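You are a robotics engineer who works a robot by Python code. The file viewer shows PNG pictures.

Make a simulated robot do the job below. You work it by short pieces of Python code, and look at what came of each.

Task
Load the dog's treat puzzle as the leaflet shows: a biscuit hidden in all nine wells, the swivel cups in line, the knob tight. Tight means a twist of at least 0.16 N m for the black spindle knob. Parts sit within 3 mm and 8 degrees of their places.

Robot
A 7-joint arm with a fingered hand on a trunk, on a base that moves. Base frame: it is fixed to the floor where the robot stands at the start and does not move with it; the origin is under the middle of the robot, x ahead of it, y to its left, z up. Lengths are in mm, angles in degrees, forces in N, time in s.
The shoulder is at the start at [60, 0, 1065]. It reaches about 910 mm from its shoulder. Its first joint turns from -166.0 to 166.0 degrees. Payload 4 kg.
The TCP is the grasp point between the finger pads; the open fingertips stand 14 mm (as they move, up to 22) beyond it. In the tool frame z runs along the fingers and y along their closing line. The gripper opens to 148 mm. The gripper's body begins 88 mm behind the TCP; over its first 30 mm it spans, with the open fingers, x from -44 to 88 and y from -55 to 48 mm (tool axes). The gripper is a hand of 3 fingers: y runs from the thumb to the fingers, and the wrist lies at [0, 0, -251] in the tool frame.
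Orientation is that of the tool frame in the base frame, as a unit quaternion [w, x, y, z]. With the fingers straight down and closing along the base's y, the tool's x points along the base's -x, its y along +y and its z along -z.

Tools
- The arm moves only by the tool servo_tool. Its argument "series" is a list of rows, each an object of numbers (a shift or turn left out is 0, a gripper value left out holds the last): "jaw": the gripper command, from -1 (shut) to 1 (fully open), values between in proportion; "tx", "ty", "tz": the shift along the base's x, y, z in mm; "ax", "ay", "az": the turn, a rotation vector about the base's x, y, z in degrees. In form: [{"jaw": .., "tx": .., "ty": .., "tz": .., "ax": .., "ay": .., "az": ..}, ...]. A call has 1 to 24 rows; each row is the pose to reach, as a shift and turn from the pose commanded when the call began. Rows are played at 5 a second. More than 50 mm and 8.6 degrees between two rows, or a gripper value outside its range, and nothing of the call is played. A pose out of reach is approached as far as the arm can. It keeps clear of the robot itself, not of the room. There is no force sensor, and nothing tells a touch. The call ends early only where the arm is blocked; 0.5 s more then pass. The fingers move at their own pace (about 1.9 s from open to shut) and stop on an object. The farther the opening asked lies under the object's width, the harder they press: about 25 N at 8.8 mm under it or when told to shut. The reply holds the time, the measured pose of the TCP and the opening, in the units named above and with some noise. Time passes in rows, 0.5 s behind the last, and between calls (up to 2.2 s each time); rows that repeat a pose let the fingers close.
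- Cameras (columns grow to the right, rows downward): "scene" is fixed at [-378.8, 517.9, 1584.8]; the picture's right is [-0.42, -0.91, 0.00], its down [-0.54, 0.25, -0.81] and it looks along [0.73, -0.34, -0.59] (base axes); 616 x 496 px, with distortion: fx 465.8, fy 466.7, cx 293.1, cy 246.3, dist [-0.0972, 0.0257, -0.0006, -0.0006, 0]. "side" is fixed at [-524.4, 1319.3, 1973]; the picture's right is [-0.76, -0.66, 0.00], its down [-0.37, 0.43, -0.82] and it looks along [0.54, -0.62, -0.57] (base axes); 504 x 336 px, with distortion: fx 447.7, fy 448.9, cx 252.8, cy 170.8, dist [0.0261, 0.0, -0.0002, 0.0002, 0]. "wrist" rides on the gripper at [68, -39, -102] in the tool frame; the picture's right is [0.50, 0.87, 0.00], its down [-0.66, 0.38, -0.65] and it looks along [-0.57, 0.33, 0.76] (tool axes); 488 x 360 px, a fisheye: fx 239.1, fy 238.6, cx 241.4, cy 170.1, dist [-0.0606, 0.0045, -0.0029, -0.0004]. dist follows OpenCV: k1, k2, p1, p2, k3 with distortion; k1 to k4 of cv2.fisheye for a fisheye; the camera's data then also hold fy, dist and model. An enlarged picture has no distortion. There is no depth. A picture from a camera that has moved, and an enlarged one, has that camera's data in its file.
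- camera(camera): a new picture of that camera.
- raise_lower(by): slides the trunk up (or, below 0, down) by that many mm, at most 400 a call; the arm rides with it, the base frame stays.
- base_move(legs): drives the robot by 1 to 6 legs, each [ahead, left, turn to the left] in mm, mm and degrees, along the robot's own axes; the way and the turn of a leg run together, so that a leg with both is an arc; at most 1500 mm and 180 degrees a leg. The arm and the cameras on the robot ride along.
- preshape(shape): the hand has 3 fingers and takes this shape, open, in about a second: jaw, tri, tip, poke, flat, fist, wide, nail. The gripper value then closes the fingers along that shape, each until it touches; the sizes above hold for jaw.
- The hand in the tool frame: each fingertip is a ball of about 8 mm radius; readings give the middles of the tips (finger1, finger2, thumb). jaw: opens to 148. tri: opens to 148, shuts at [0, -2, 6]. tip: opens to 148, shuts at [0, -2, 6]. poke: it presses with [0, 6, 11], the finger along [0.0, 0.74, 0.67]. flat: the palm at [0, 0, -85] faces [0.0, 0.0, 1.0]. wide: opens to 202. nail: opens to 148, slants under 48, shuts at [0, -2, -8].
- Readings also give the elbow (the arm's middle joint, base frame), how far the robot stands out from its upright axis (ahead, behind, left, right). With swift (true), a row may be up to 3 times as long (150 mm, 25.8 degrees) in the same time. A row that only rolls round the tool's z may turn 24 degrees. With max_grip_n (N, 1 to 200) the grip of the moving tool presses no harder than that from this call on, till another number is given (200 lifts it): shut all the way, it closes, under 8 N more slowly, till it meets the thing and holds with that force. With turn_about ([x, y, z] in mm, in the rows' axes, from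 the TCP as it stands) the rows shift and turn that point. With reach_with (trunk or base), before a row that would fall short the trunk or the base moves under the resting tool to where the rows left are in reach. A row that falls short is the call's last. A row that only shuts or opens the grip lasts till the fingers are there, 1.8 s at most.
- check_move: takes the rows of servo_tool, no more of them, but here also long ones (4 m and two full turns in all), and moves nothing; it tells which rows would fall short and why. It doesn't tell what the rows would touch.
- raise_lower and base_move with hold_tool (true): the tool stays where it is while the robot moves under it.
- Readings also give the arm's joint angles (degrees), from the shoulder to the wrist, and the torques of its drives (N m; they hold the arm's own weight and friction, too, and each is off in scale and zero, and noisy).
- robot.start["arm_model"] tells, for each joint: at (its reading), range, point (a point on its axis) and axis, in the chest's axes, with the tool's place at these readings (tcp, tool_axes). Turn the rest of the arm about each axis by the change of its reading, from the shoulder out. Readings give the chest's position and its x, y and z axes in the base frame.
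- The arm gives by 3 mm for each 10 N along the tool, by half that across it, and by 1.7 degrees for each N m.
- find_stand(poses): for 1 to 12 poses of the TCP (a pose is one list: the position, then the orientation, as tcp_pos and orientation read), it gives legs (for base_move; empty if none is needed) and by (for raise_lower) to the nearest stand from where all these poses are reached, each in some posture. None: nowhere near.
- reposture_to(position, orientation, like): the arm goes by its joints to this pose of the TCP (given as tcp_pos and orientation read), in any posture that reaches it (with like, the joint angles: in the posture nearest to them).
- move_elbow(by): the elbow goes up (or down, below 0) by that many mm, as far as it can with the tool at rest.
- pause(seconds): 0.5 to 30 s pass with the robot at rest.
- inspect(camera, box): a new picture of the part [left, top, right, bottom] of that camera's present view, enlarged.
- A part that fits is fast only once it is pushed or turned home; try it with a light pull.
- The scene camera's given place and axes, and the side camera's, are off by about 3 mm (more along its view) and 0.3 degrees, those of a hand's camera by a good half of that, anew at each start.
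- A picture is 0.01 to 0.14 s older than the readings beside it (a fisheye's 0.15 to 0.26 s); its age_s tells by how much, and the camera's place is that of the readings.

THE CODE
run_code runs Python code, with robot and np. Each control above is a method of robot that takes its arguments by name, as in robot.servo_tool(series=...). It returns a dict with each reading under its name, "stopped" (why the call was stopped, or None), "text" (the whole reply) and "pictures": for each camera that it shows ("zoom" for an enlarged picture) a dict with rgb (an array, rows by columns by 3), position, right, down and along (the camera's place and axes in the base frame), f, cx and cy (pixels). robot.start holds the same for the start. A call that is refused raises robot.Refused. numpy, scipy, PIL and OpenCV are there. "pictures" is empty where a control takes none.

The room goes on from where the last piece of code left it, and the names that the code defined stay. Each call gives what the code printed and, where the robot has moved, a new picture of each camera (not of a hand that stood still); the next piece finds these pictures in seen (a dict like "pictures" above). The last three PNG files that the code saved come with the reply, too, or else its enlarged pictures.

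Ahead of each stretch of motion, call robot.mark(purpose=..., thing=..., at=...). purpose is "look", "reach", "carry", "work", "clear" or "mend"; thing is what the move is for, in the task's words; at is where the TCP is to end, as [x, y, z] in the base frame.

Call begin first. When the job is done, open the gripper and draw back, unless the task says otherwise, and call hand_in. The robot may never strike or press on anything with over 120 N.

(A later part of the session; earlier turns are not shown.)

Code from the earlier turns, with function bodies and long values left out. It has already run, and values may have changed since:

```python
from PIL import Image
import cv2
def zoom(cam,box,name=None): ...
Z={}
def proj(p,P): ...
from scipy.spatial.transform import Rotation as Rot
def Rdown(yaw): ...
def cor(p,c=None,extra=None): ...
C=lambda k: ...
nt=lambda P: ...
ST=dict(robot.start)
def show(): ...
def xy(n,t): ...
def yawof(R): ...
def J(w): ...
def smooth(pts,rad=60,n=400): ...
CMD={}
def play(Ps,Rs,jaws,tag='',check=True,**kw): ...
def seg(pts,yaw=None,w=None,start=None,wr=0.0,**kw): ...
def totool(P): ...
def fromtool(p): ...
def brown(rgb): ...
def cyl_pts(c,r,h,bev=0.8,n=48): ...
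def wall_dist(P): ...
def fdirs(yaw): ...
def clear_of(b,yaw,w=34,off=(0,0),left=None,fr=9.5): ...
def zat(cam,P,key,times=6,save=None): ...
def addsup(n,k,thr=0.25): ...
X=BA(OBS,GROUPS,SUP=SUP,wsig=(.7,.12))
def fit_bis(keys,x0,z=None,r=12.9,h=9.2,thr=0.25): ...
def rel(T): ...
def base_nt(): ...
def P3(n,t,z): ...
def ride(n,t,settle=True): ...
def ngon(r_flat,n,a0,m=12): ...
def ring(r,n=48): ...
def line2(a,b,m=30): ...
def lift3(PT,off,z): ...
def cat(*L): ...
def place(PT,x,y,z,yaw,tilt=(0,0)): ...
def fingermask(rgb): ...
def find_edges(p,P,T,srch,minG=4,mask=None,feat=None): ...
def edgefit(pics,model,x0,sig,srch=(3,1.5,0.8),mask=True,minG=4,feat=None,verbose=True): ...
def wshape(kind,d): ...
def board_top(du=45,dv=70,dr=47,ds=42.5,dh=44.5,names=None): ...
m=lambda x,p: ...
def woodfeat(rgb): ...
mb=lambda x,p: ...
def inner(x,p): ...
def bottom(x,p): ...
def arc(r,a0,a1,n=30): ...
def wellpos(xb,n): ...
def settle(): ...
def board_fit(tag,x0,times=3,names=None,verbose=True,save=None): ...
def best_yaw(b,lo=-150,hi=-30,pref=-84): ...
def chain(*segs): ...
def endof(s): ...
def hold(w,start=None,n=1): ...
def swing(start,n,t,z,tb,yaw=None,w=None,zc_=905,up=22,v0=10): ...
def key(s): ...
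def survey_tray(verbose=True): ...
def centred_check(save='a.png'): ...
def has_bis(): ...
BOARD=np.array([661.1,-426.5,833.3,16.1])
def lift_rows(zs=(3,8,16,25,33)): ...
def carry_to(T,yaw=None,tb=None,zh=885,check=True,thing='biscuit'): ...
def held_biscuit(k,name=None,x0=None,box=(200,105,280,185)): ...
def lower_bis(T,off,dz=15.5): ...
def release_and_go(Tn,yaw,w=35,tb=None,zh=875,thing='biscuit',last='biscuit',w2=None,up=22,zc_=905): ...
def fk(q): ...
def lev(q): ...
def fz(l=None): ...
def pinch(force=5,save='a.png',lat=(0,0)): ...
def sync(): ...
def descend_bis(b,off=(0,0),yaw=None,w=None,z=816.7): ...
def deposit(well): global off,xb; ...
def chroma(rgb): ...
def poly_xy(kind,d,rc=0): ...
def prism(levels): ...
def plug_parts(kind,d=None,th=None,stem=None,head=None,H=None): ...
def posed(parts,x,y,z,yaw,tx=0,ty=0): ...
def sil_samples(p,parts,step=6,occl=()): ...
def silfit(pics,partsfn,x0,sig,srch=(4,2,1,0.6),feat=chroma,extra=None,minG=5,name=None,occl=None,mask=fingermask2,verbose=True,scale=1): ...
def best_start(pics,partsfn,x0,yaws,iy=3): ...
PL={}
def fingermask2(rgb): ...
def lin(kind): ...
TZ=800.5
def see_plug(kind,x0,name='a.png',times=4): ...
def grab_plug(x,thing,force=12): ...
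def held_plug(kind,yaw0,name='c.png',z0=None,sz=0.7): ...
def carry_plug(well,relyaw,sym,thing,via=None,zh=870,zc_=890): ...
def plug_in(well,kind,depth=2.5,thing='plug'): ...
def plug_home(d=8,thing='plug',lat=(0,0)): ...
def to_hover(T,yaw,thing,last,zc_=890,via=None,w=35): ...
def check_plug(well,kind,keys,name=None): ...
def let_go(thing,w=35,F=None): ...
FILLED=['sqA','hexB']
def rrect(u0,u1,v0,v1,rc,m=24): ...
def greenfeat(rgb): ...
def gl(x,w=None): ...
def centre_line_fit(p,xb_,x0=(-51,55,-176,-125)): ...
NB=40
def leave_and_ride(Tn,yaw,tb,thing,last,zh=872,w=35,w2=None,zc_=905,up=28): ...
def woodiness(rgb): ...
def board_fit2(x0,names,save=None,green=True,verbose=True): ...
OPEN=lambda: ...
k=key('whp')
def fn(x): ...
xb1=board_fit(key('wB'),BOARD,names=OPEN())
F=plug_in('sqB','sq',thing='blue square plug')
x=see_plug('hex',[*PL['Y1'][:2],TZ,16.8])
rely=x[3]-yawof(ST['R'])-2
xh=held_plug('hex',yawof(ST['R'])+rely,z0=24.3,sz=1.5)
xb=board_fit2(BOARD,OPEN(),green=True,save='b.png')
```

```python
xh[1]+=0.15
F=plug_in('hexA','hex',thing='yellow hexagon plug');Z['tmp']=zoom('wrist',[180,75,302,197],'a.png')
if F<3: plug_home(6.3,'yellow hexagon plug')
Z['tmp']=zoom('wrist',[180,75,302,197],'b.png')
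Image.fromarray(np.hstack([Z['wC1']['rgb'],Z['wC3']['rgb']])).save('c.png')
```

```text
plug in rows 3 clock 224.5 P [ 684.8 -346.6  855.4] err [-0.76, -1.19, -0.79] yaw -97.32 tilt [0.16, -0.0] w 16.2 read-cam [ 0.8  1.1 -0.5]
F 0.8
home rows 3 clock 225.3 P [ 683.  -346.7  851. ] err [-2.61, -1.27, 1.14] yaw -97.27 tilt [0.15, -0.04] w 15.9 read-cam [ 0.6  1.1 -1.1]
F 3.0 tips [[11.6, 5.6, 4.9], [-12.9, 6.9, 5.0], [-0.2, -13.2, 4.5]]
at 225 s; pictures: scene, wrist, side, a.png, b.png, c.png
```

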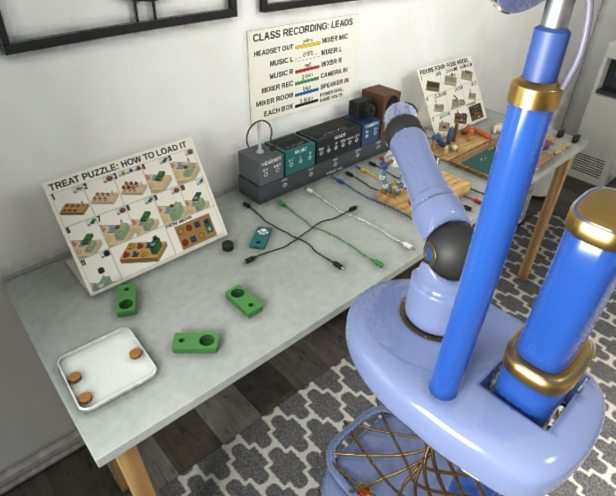

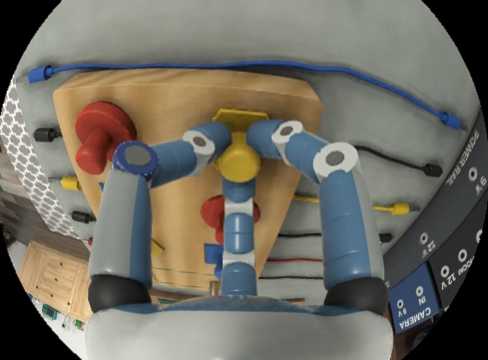

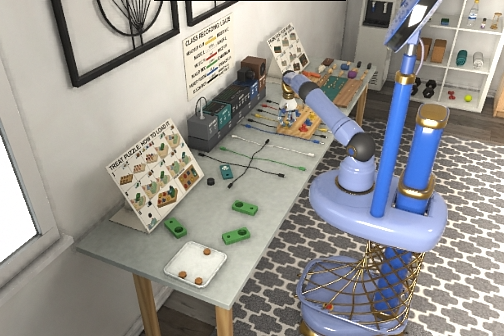

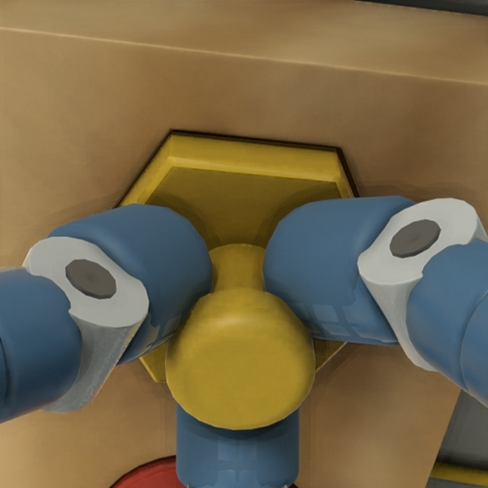

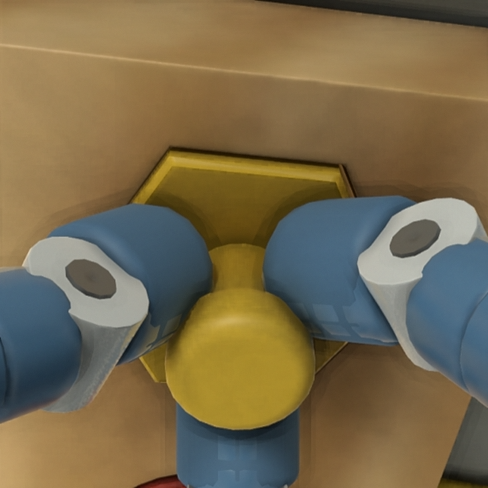

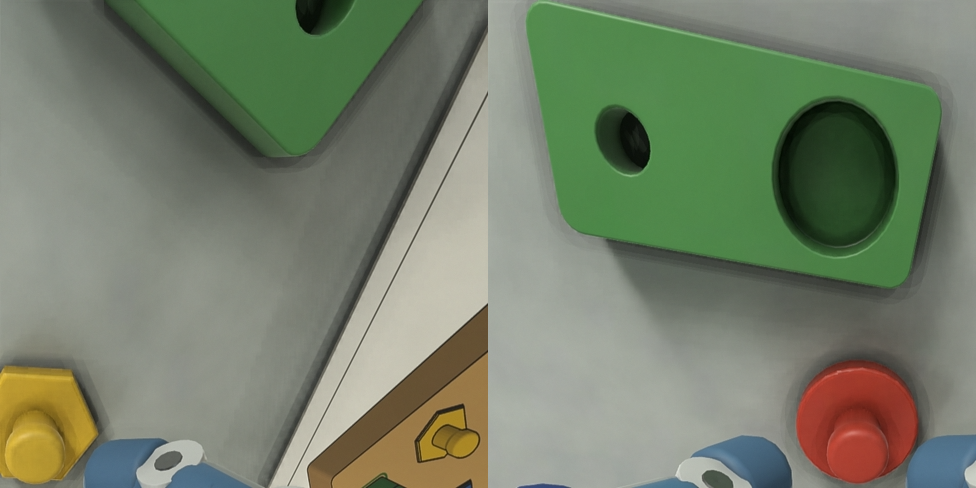

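```python
def rr_xy(x0,x1,w,rc,m=6):
    out=[]
    for cx,cy,a in [(x1-rc,w/2-rc,0),(x0+rc,w/2-rc,90),(x0+rc,-w/2+rc,180),(x1-rc,-w/2+rc,270)]:
        t=np.radians(a+np.linspace(0,90,m));out.append(np.stack([cx+rc*np.cos(t),cy+rc*np.sin(t)],1))
    return np.vstack(out)
CD=np.array([20,80,45,18,6,13.5,56,34.]) # hole->front end, hole->back end, width, height, corner, hole dia, hole->well, well dia
def cup_parts(d=None,b=0.7):
    a,l,w,h,rc=(CD if d is None else d)[:5]
    return [prism([(rr_xy(-l+b,a-b,w-2*b,rc-b),0),(rr_xy(-l,a,w,rc),b),(rr_xy(-l,a,w,rc),h-b),(rr_xy(-l+b,a-b,w-2*b,rc-b),h)])]
def cup_extra(x,d,well=True):
    L=[lift3(ring(d[5]/2,30),(0,0),d[3])]+([lift3(ring(d[7]/2,48),(-d[6],0),d[3])] if well else [])
    return place(cat(*L),*x[:4],tilt=x[4:6] if len(x)>5 else (0,0))
CU={}
for n,keys,nm in [('c3',['s_cup2','d_knob'],None),('c2',['s_cup2','d_parts'],None),('c1',['s_cup1','d_parts'],None),('c3',['w1_b'],'a.png'),('c3',['wC3'],'b.png'),('c1',['w2_c1'],'c.png')]:
    h,w=X[n+'h'],X[n+'w'];yaw=np.degrees(np.arctan2(*(h-w)[1::-1]))
    fn=lambda x: posed(cup_parts(x[4:]),*x[:4]);ex=lambda x,p: cup_extra(x[:4],x[4:])
    print(n,keys,end=' ');x=silfit([C(k) for k in keys],fn,[h[0],h[1],TZ,yaw,*CD],[3,3,2 if len(keys)>1 else 0,3,2,2,2,2,1,1,1,1],feat=lin('green'),extra=ex,name=nm,scale=2,srch=(4,2,1.2,0.6))
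    CU.setdefault(n,x)
```

```text
c3 ['s_cup2', 'd_knob'] sil [396.99, 263.76, 800.05, -164.1, 20.17, 81.16, 46.19, 17.22, 7.13, 13.22, 55.8, 34.04] sd [0.22, 0.12, 0.33, 0.1, 0.27, 0.19, 0.2, 0.27, 0.54, 0.17, 0.16, 0.14] n 282 inl 282 med 0.10
c2 ['s_cup2', 'd_parts'] sil [354.55, 444.03, 800.06, 65.81, 19.86, 80.73, 46.82, 16.97, 6.66, 13.2, 55.82, 34.09] sd [0.25, 0.12, 0.31, 0.09, 0.15, 0.16, 0.22, 0.2, 0.41, 0.17, 0.14, 0.13] n 294 inl 294 med 0.11
c1 ['s_cup1', 'd_parts'] sil [578.82, 530.21, 799.75, -10.19, 20.45, 80.76, 45.71, 17.58, 6.47, 13.09, 55.92, 34.08] sd [0.32, 0.08, 0.43, 0.09, 0.23, 0.58, 0.15, 0.49, 0.54, 0.2, 0.19, 0.14] n 268 inl 268 med 0.11
c3 ['w1_b'] sil [398.0, 265.29, 800.5, -164.12, 19.69, 81.07, 45.94, 17.89, 6.33, 13.48, 55.87, 34.24] sd [0.15, 0.17, 0.09, 0.21, 0.18, 0.23, 0.31, 0.39, 0.17, 0.16, 0.15] n 181 inl 181 med 0.08
c3 ['wC3'] sil [397.5, 263.3, 800.5, -164.07, 19.81, 80.63, 45.69, 18.26, 6.02, 13.65, 55.74, 34.21] sd [0.47, 0.25, 0.04, 0.2, 0.72, 0.41, 1.52, 0.2, 0.17, 0.5, 0.33] n 226 inl 223 med 0.08
c1 ['w2_c1'] sil [575.35, 530.66, 800.5, -10.21, 20.26, 79.52, 45.22, 17.64, 6.08, 13.02, 55.16, 33.67] sd [0.84, 0.11, 0.06, 0.23, 0.85, 0.16, 0.51, 0.35, 0.18, 0.27, 0.17] n 195 inl 195 med 0.07
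at 225 s; pictures: a.png, b.png, c.png
```

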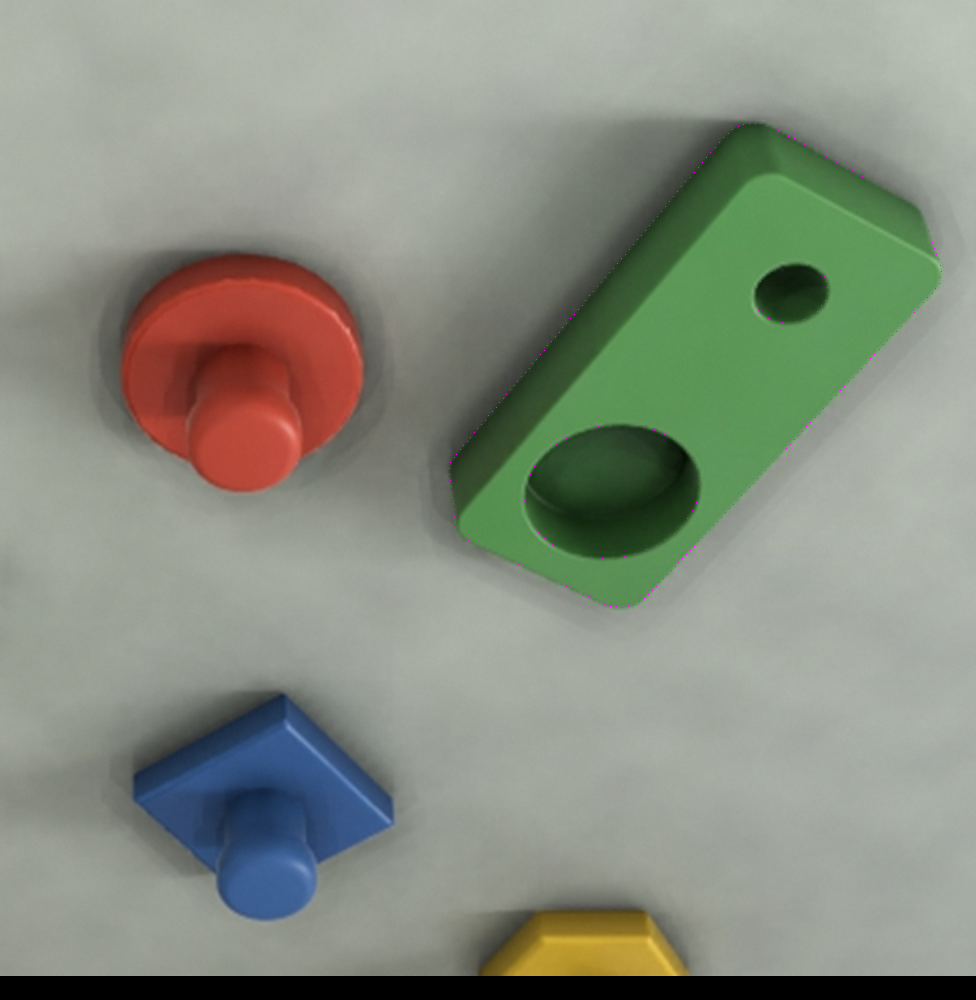

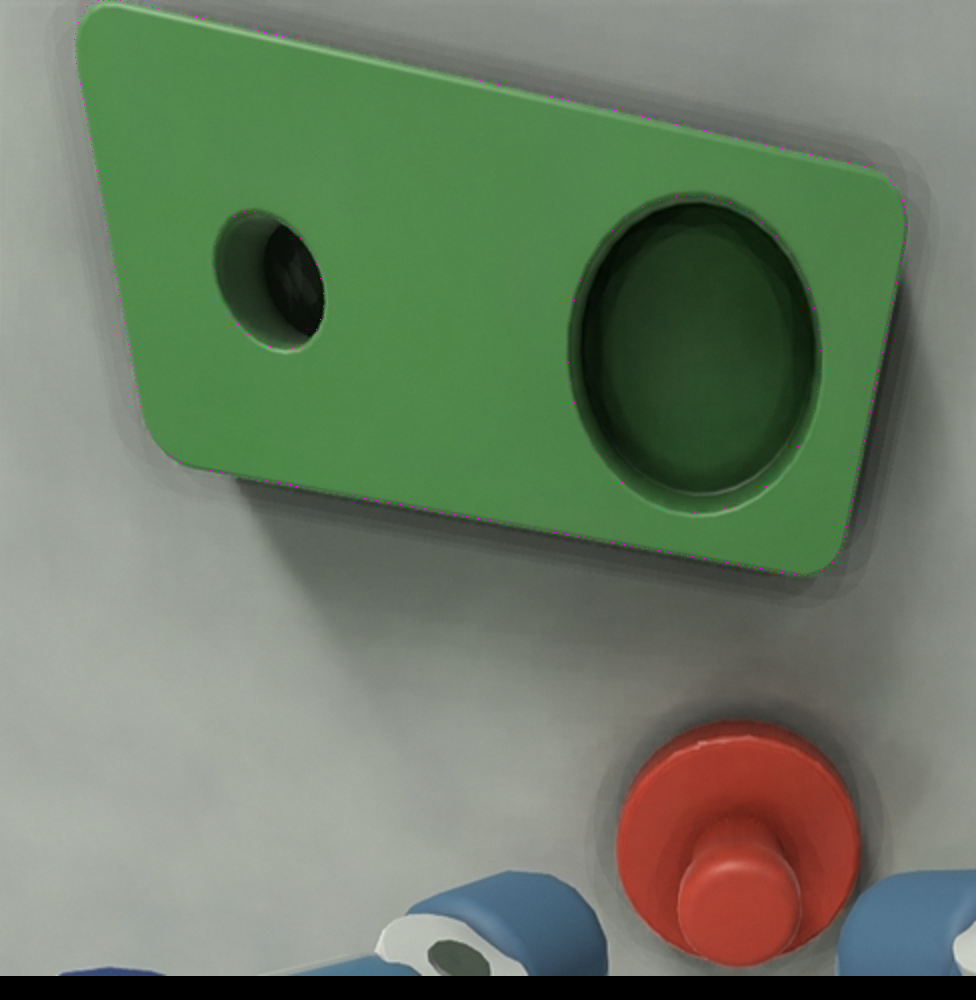

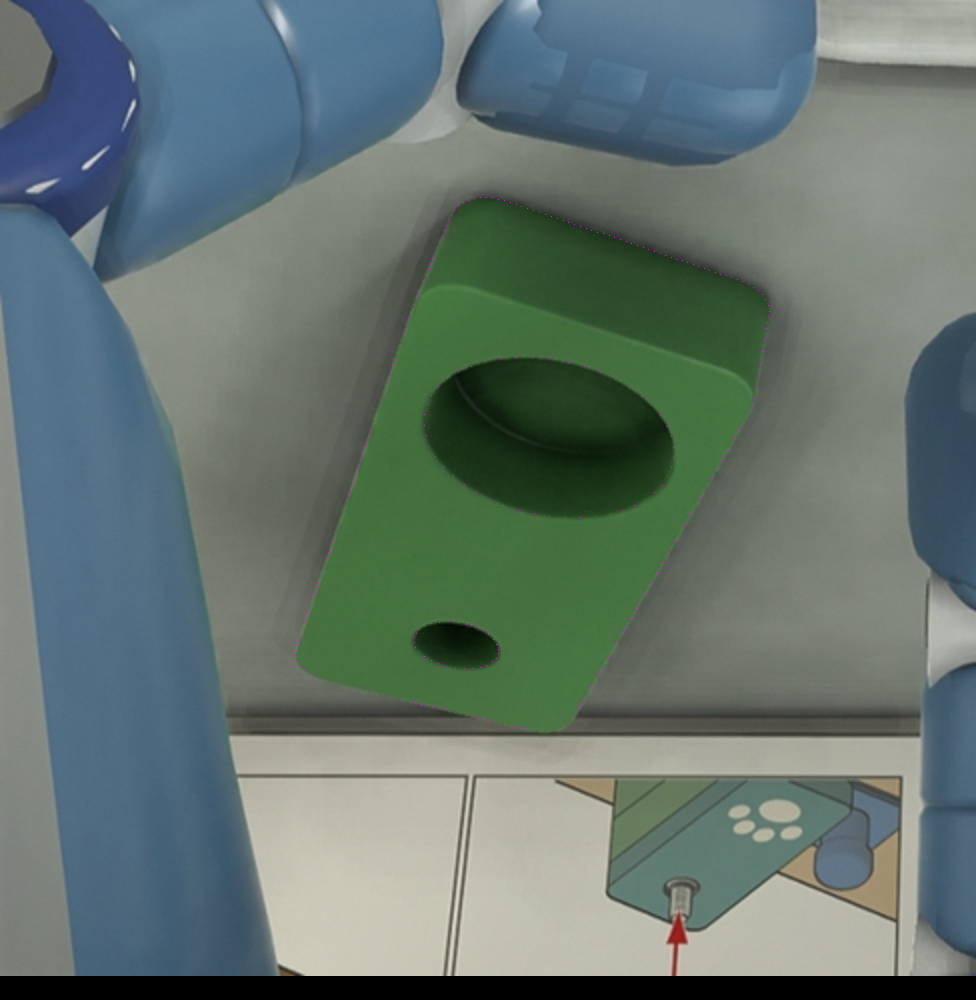

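```python
CD=np.array([20,81,46,17.9,6.2,13.4,55.9,34.1]);FILLED.append('hexA')
def cup_grasp(x,z,cx=-30.5,cy=10.2):
    yaw=(x[3]+180+180)%360-180;c=Rot.from_euler('z',x[3],degrees=True).apply([cx,0,0])+[x[0],x[1],0]
    P=c+Rdown(yaw).apply([0,cy,0]);P[2]=z;return P,yaw
T,yw=cup_grasp(CU['c3'],868);print(T,nt(T),yw,ST['joint angles'])
H=let_go('yellow hexagon plug');P_=H[0][-1]
robot.mark(purpose='clear',thing='yellow hexagon plug',at=[float(a) for a in P_]);play(*H,tag='release')
robot.mark(purpose='reach',thing='swivel cup',at=[float(a) for a in T])
S=seg([np.r_[P_[:2],892],np.r_[T[:2]-xy(0,10),892],T],yaw=yw,w=88,wr=0.3,rad=[18,50],v0=10,v1=3,acc=11,yr=(0.15,0.85))
play(*S,tag='hover');show()
def see_cup(x0,name='a.png',sig=(5,5,2,5,0,0),box=None,d=None,well=True,col='green',srch=(5,2.5,1.2,0.6),occl=None):
    d=CD if d is None else d
    V=np.vstack(posed(cup_parts(d),*x0[:4]));uv=proj(cor(ST['wp']),V);lo=uv.min(0)-12;hi=uv.max(0)+12
    k=key('wc');Z[k]=zoom('wrist',box or [max(lo[0],0),max(lo[1],0),min(hi[0],488),min(hi[1],360)])
    fn=lambda x: posed(cup_parts(d),*x);ex=lambda x,p: cup_extra(x,d,well)
    return silfit([C(k)],fn,[*x0[:4],0,0],sig,feat=lin(col),extra=ex,name=name,scale=2,srch=srch,occl=occl)
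x=see_cup(CU['c3'])
zat('side',BOARD[:3],'dS',6,'b.png');
```

```text
[423.5 281.9 868. ] [486.2 150. ] 15.898212018863944 [28.9, 68.4, -39.4, 48.1, 38.2, 73.2, -34.8]
release rows 3 clock 227.0 P [ 683.  -346.8  850.5] err [-2.57, -1.42, -0.02] yaw -97.29 tilt [0.13, 0.03] w 35.8 read-cam [ 1.6  1.1 -0. ]
hover rows 24 clock 232.1 P [421.4 280.2 867.1] err [-2.15, -1.73, -0.9] yaw 15.84 tilt [0.07, 0.29] w 87.9 read-cam [0.4 0.9 0.3]
t 232.1 tcp [421.8, 281.1, 867.4] w 87.9 tips [[45.5, 26.1, 5.9], [-45.4, 25.0, 6.3], [0.3, -51.9, 5.7]] 
 j [-44.0, 33.0, -15.5, 106.1, 12.8, 42.6, -67.9] tq [0.1, -12.53, -0.92, -4.72, 0.08, -0.15, -0.12] 
 base [66.4, -73.9, 16.4] chest [64.4, -75.2, 1068.3] elbow [234.4, 124.3, 1326.1]
sil [396.03, 263.48, 797.65, -164.05, 0.0, 0.0] sd [0.05, 0.08, 0.14, 0.09] n 140 inl 140 med 0.21
at 232 s; pictures: scene, wrist, side, a.png, b.png
```

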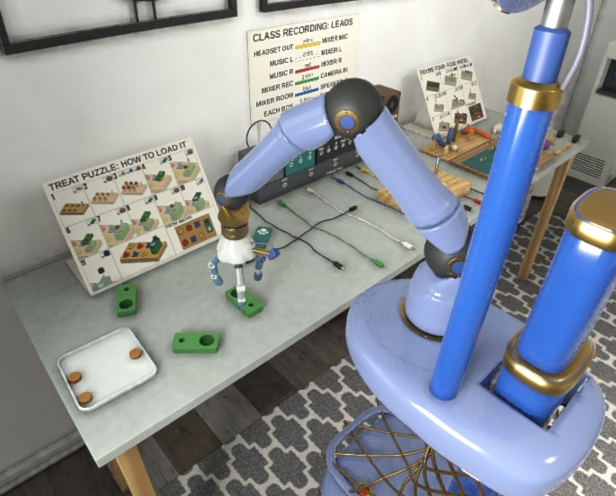

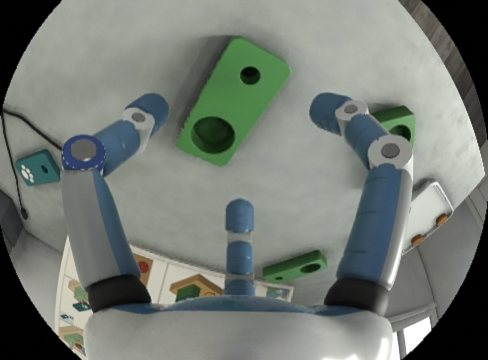

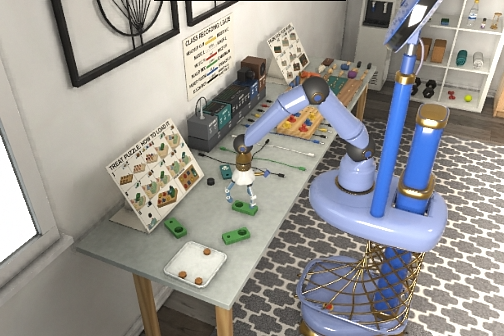

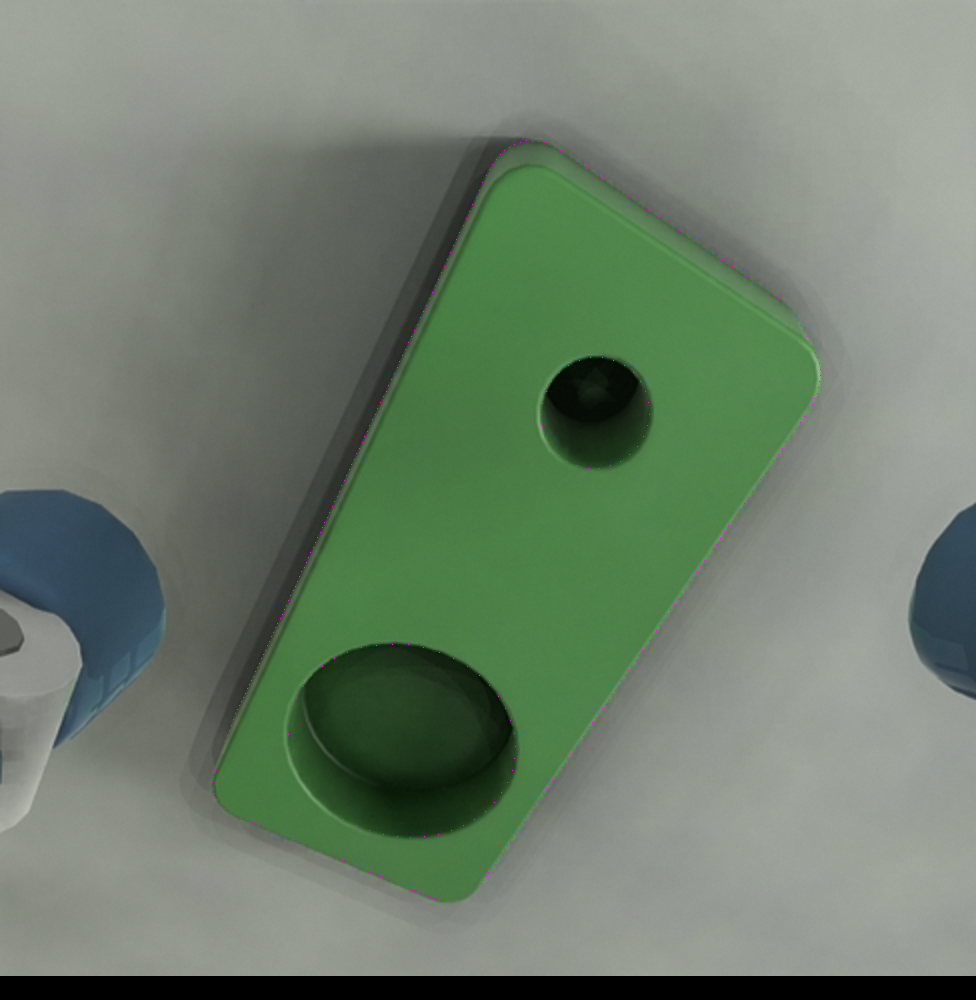

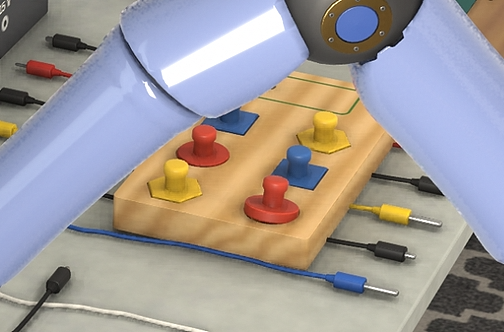

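```python
def grab_cup(x,z,force=15,thing='swivel cup',**kw):
    T,yw=cup_grasp(x,z,**kw);T[:2]=rel(T)[:2];yw=yw+(yawof(CMD['R'])-yawof(ST['R']))
    robot.mark(purpose='reach',thing=thing,at=[float(a) for a in T])
    S=seg([[T[0],T[1],T[2]+28],T],yaw=yw,rad=15,v0=10,v1=3,acc=6,yr=(0,0.5))
    play(*chain(S,([T]*3,[S[1][-1]]*3,[None,-1,-1])),tag='grab',max_grip_n=force)
    t=np.array(ST['fingertips']);print('tips',t.tolist(),'r',np.hypot(t[:,0],t[:,1]),'F',round(fz(),1))
def held_cup(x0=None,name='c.png',z0=17.5,**kw):
    c=fromtool([30.5,-10.2,z0] if x0 is None else x0[:3]);yaw=yawof(ST['R'])+(180 if x0 is None else x0[3])
    x=see_cup([*c,yaw],name=name,sig=(4,4,2,4,1.5,1.5),**kw)
    ry=(x[3]-yawof(ST['R']))%360;h=np.r_[totool(x[:3]),ry];print('held: hole in tool',np.round(h,2).tolist(),'tilt',np.round(x[4:6],2).tolist());return x,h
grab_cup(x,817.6)
xh,hc=held_cup()
zat('scene',ST['P'],'tmp',6,'a.png');
```

```text
grab rows 8 clock 235.1 P [423.1 283.9 816.5] err [-1.57, 0.49, -1.13] yaw 15.79 tilt [0.04, 0.28] w 56.2 read-cam [-0.   0.1  0. ]
tips [[27.9, 20.4, 4.9], [-27.3, 18.7, 4.8], [-0.4, -38.5, 6.0]] r [34.6 33.1 38.5] F 0.5
sil [396.84, 266.7, 797.76, 195.16, 2.61, 0.05] sd [0.08, 0.1, 0.31, 0.13, 0.31, 0.3] n 122 inl 117 med 0.50
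held: hole in tool [29.89, -9.42, 18.83, 179.37] tilt [2.61, 0.05]
at 235 s; pictures: scene, wrist, side, c.png, a.png
```

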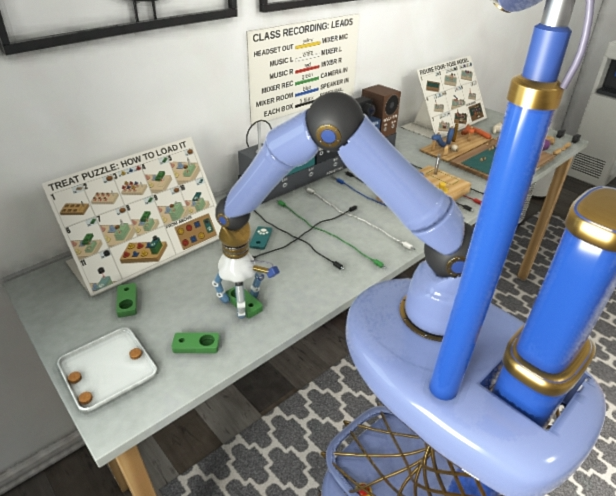

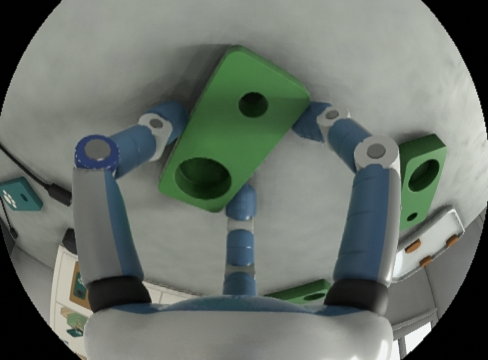

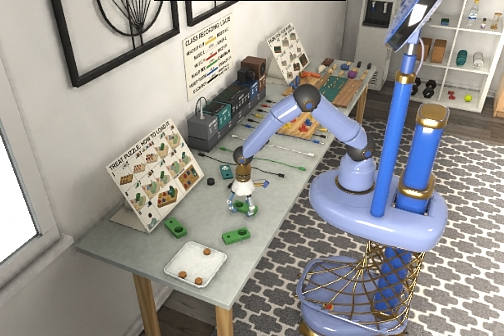

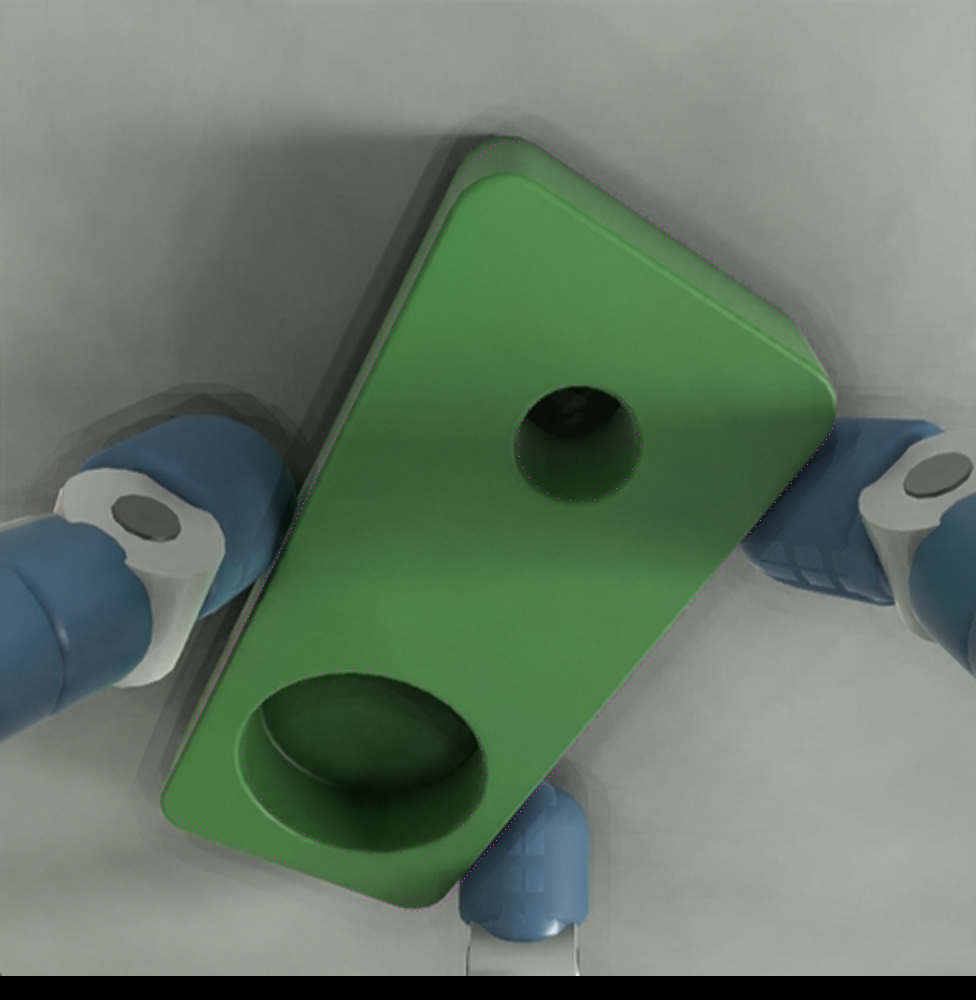

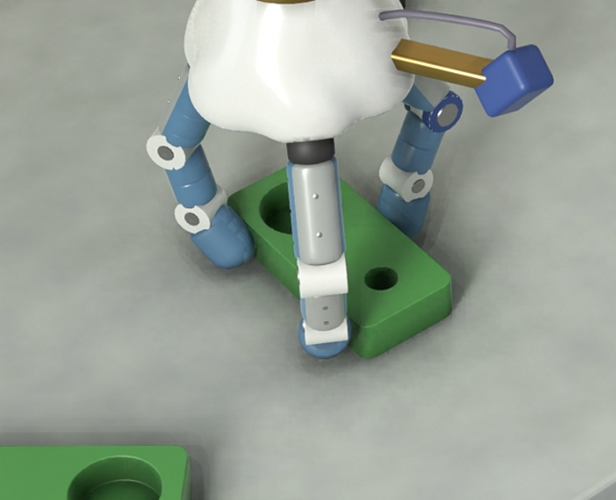

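```python
def gfeat(rgb):
    f=cv2.GaussianBlur(rgb.astype(np.float32),(0,0),0.6)+4;return np.clip((f[...,1]-(f[...,0]+f[...,2])/2)/f[...,1],0.06,0.24)*500
_lin=lin
def lin(kind): return gfeat if kind=='green' else _lin(kind)
xh,hc=held_cup()
SP=np.array([35.5,-151.5,0]);SPH=75
def bpt(xb_,uvz): return Rot.from_euler('z',xb_[3],degrees=True).apply(uvz)+xb_[:3]
import re,inspect
def plan(pts,dyaw=0,rad=60,v0=15,v1=8,vmax=46,acc=14,yr=(0.1,0.9),minrows=1,rmax=8.2):
    D=smooth(pts,rad);s=np.r_[0,np.cumsum(np.linalg.norm(np.diff(D,axis=0),axis=1))];L=s[-1]
    for n in range(minrows,80):
        i=np.arange(n);v=np.minimum(np.minimum(v0+acc*i,v1+acc*(n-1-i)),vmax)
        if v.sum()<L: continue
        ss=np.cumsum(v)/v.sum()*L
        u=np.clip(((i+1)/n-yr[0])/(yr[1]-yr[0]),0,1);u=0.6*u+0.4*u*u*(3-2*u)
        if np.abs(np.diff(np.r_[0,u*dyaw])).max()<=rmax: break
    return np.stack([np.interp(ss,s,D[:,k]) for k in range(3)],1),u
TS=-440
def carry_cup(hc,dy=None,short=35,zh=936,thing='swivel cup',tb=None):
    tb=TS if tb is None else tb
    yw=BOARD[3]-hc[3];T=bpt(BOARD,SP)-Rdown(yw).apply([hc[0],hc[1],0])-np.r_[xy(short,0),0];T[2]=zh;tn=nt(T)
    robot.mark(purpose='carry',thing=thing,at=[float(a) for a in T])
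    bn,bt=base_nt();n0,t0=nt(CMD['P']);z0=CMD['P'][2];tt=tn[1]+bt-tb;nn=tn[0]+bn-NB
    pts=[P3(n0,t0,z0+45),P3(n0+(nn-n0)*0.25,t0+(tt-t0)*0.12,zh-10),P3(nn,tt,zh-4)]
    y0=yawof(CMD['R']);dy=((yw-y0+180)%360-180) if dy is None else dy(yw,y0)
    big=abs(dy)>100
    S=seg(pts,dy=dy,rad=[25,120],v0=8,v1=10,acc=9,yr=(0.15,0.97),rmax=11.5 if big else 8.2)
    play(*S,tag='carry',**({'swift':True} if big else {}),check=True)
    t=np.array(ST['fingertips']);print(t.tolist());assert np.hypot(t[:,0],t[:,1]).min()>26
    ride(NB,tb)
carry_cup(hc,dy=lambda yw,y0: -((y0-yw)%360))
xh,hc=held_cup(hc);show()
zat('scene',bpt(BOARD,SP+[0,0,60]),'sS',6,'a.png');zat('side',bpt(BOARD,SP+[0,0,60]),'dS',6,'b.png');
```

```text
sil [396.76, 265.14, 799.42, 195.41, -0.24, -0.08] sd [0.05, 0.07, 0.17, 0.09, 0.27, 0.16] n 150 inl 141 med 0.31
held: hole in tool [30.41, -10.89, 17.17, 179.62] tilt [-0.24, -0.08]
carry rows 23 clock 240.3 P [ 578.2 -256.1  930.2] err [-2.44, -1.49, -1.76] yaw -163.49 tilt [0.23, -0.03] w 52.2 read-cam [1.  1.7 1.3]
[[16.8, 17.7, 1.2], [-16.6, 17.2, 1.6], [-0.4, -38.5, 6.0]]
Traceback (most recent call last):
  File "code81", line 31, in <module>
    carry_cup(hc,dy=lambda yw,y0: -((y0-yw)%360))
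    ~~~~~~~~~^^^^^^^^^^^^^^^^^^^^^^^^^^^^^^^^^^^^
  File "code81", line 29, in carry_cup
    t=np.array(ST['fingertips']);print(t.tolist());assert np.hypot(t[:,0],t[:,1]).min()>26
                                                          ^^^^^^^^^^^^^^^^^^^^^^^^^^^^^^^^
AssertionError
at 240 s; pictures: scene, wrist, side, c.png
```

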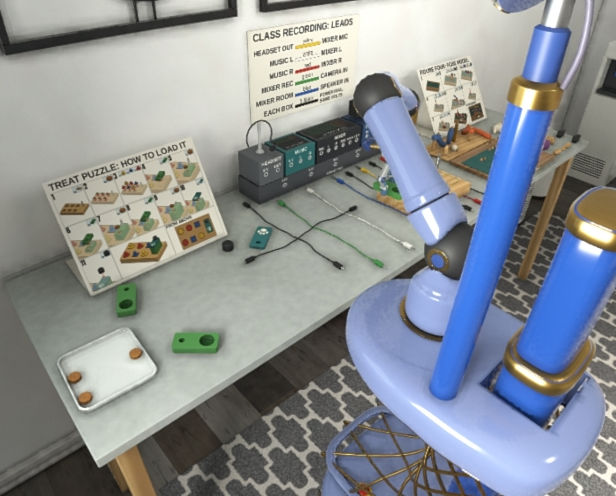

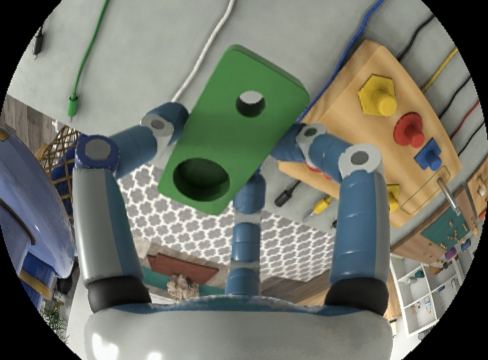

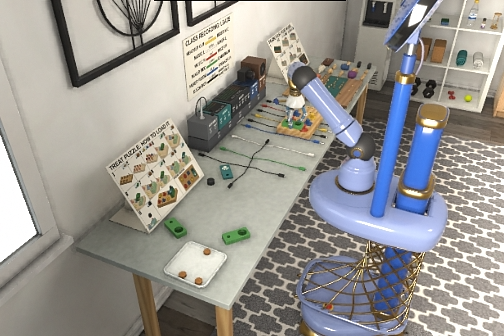

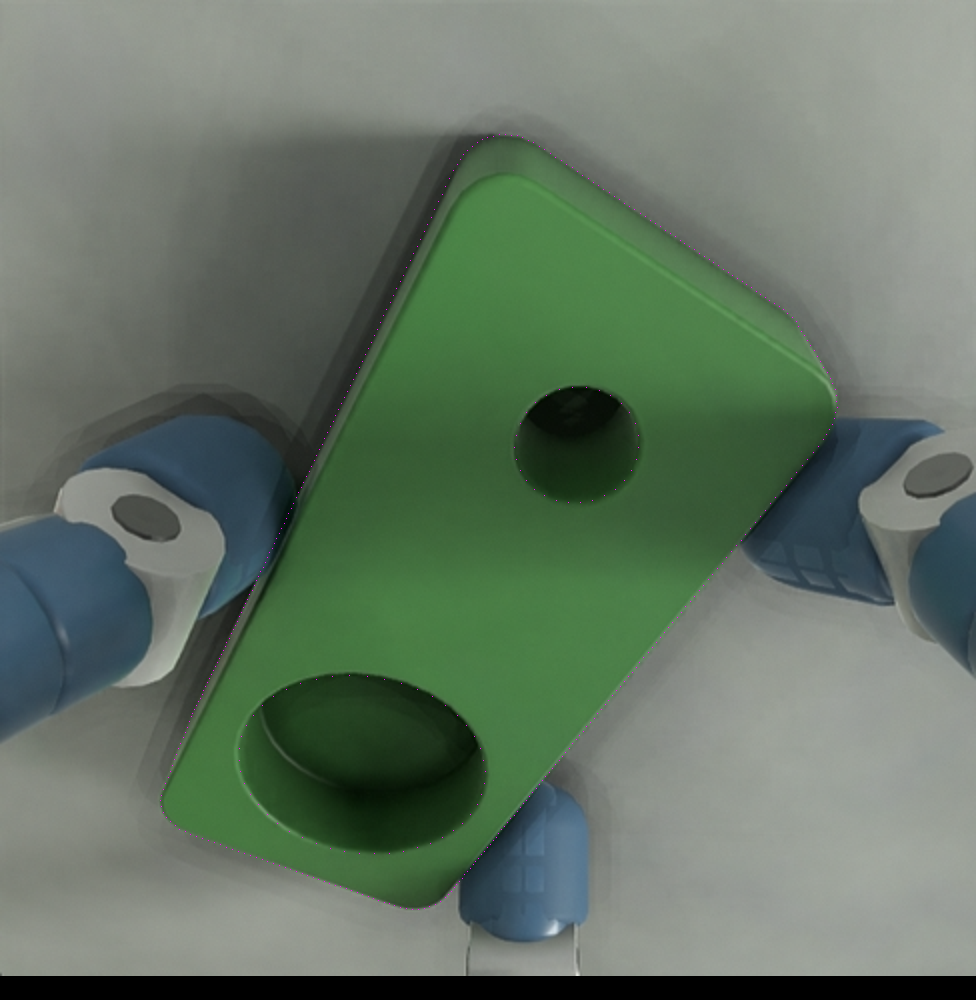

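```python
xh,hc=held_cup(np.array([30.4,-12.5,15,179.6]));show()
zat('scene',ST['P'],'sS',6,'a.png');zat('side',ST['P'],'dS',6,'b.png');
```

```text
sil [604.05, -236.75, 913.83, 16.47, -2.8, 0.22] sd [0.05, 0.08, 0.18, 0.06, 0.25, 0.15] n 186 inl 177 med 0.29
held: hole in tool [30.23, -11.15, 16.5, 179.95] tilt [-2.8, 0.22]
t 240.3 tcp [579.2, -254.4, 931.5] w 52.2 tips [[16.8, 17.7, 1.2], [-16.6, 17.2, 1.6], [-0.4, -38.5, 6.0]] 
 j [1.8, 46.5, -58.6, 91.8, 42.6, 66.5, 19.6] tq [-0.51, -12.96, -5.4, -4.55, 0.01, -0.15, -0.1] 
 base [66.4, -73.9, 16.4] chest [65.3, -75.7, 1069.1] elbow [377.5, -19.2, 1280.2]
at 240 s; pictures: c.png, a.png, b.png
```

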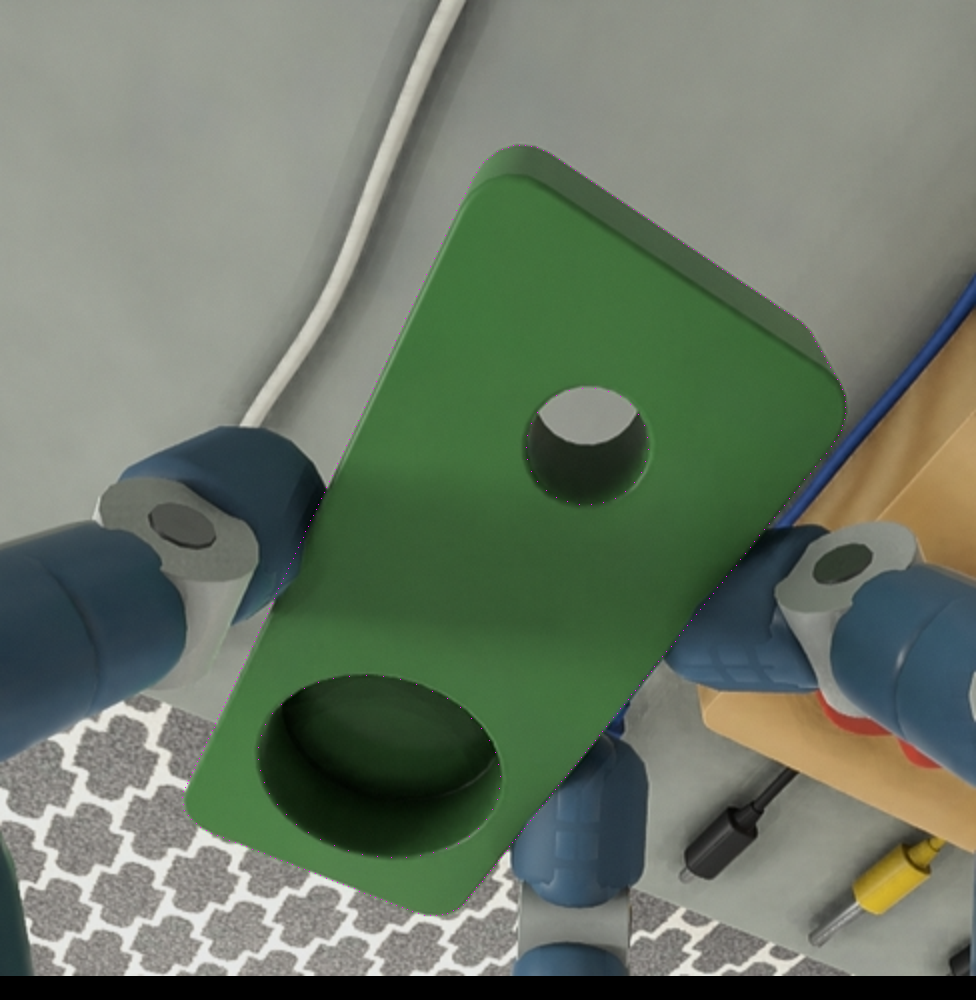

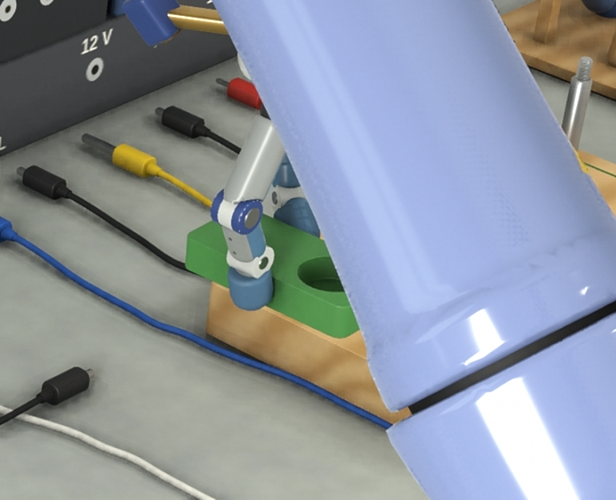

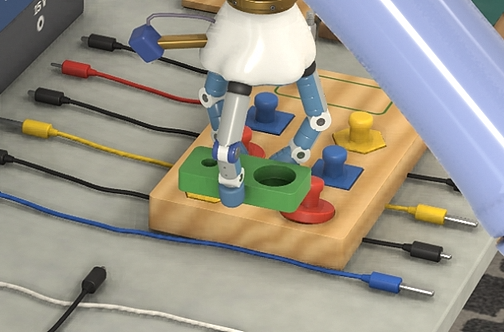

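```python
ride(NB,TS)
xh,hc=held_cup(hc);show()
zat('scene',bpt(BOARD,SP+[0,0,60]),'sS',6,'a.png');zat('wrist',bpt(BOARD,SP+[0,0,45]),'wS',4,'b.png');zat('side',bpt(BOARD,SP+[0,0,60]),'dS',6);
```

```text
base n,t,h [  38.9 -440. ] 16.6 clock 242.7
after ride P [ 675.7 -589.4  936.1] nt [ 480.5 -757. ] err [-1.41, 0.14, 4.09] yaw -163.50 cmd -163.32 tilt [0.24, -0.08] read-cam [0.8 0.1 0.3] w 51.3
sil [701.59, -570.12, 919.89, 16.21, -2.61, -0.27] sd [0.05, 0.07, 0.15, 0.06, 0.23, 0.14] n 183 inl 177 med 0.28
held: hole in tool [30.26, -11.05, 16.32, 179.71] tilt [-2.61, -0.27]
t 243.2 tcp [676.5, -589.3, 936.4] w 51.3 tips [[15.9, 17.3, 2.2], [-15.6, 17.5, 2.9], [-0.4, -38.5, 6.0]] 
 j [1.6, 46.1, -58.8, 91.7, 42.2, 67.0, 19.8] tq [0.08, -12.08, -5.07, -5.02, 0.02, -0.15, -0.08] 
 base [162.2, -410.6, 16.6] chest [162.1, -407.7, 1068.4] elbow [474.6, -356.4, 1278.8]
at 243 s; pictures: scene, wrist, side, c.png, a.png, b.png
```

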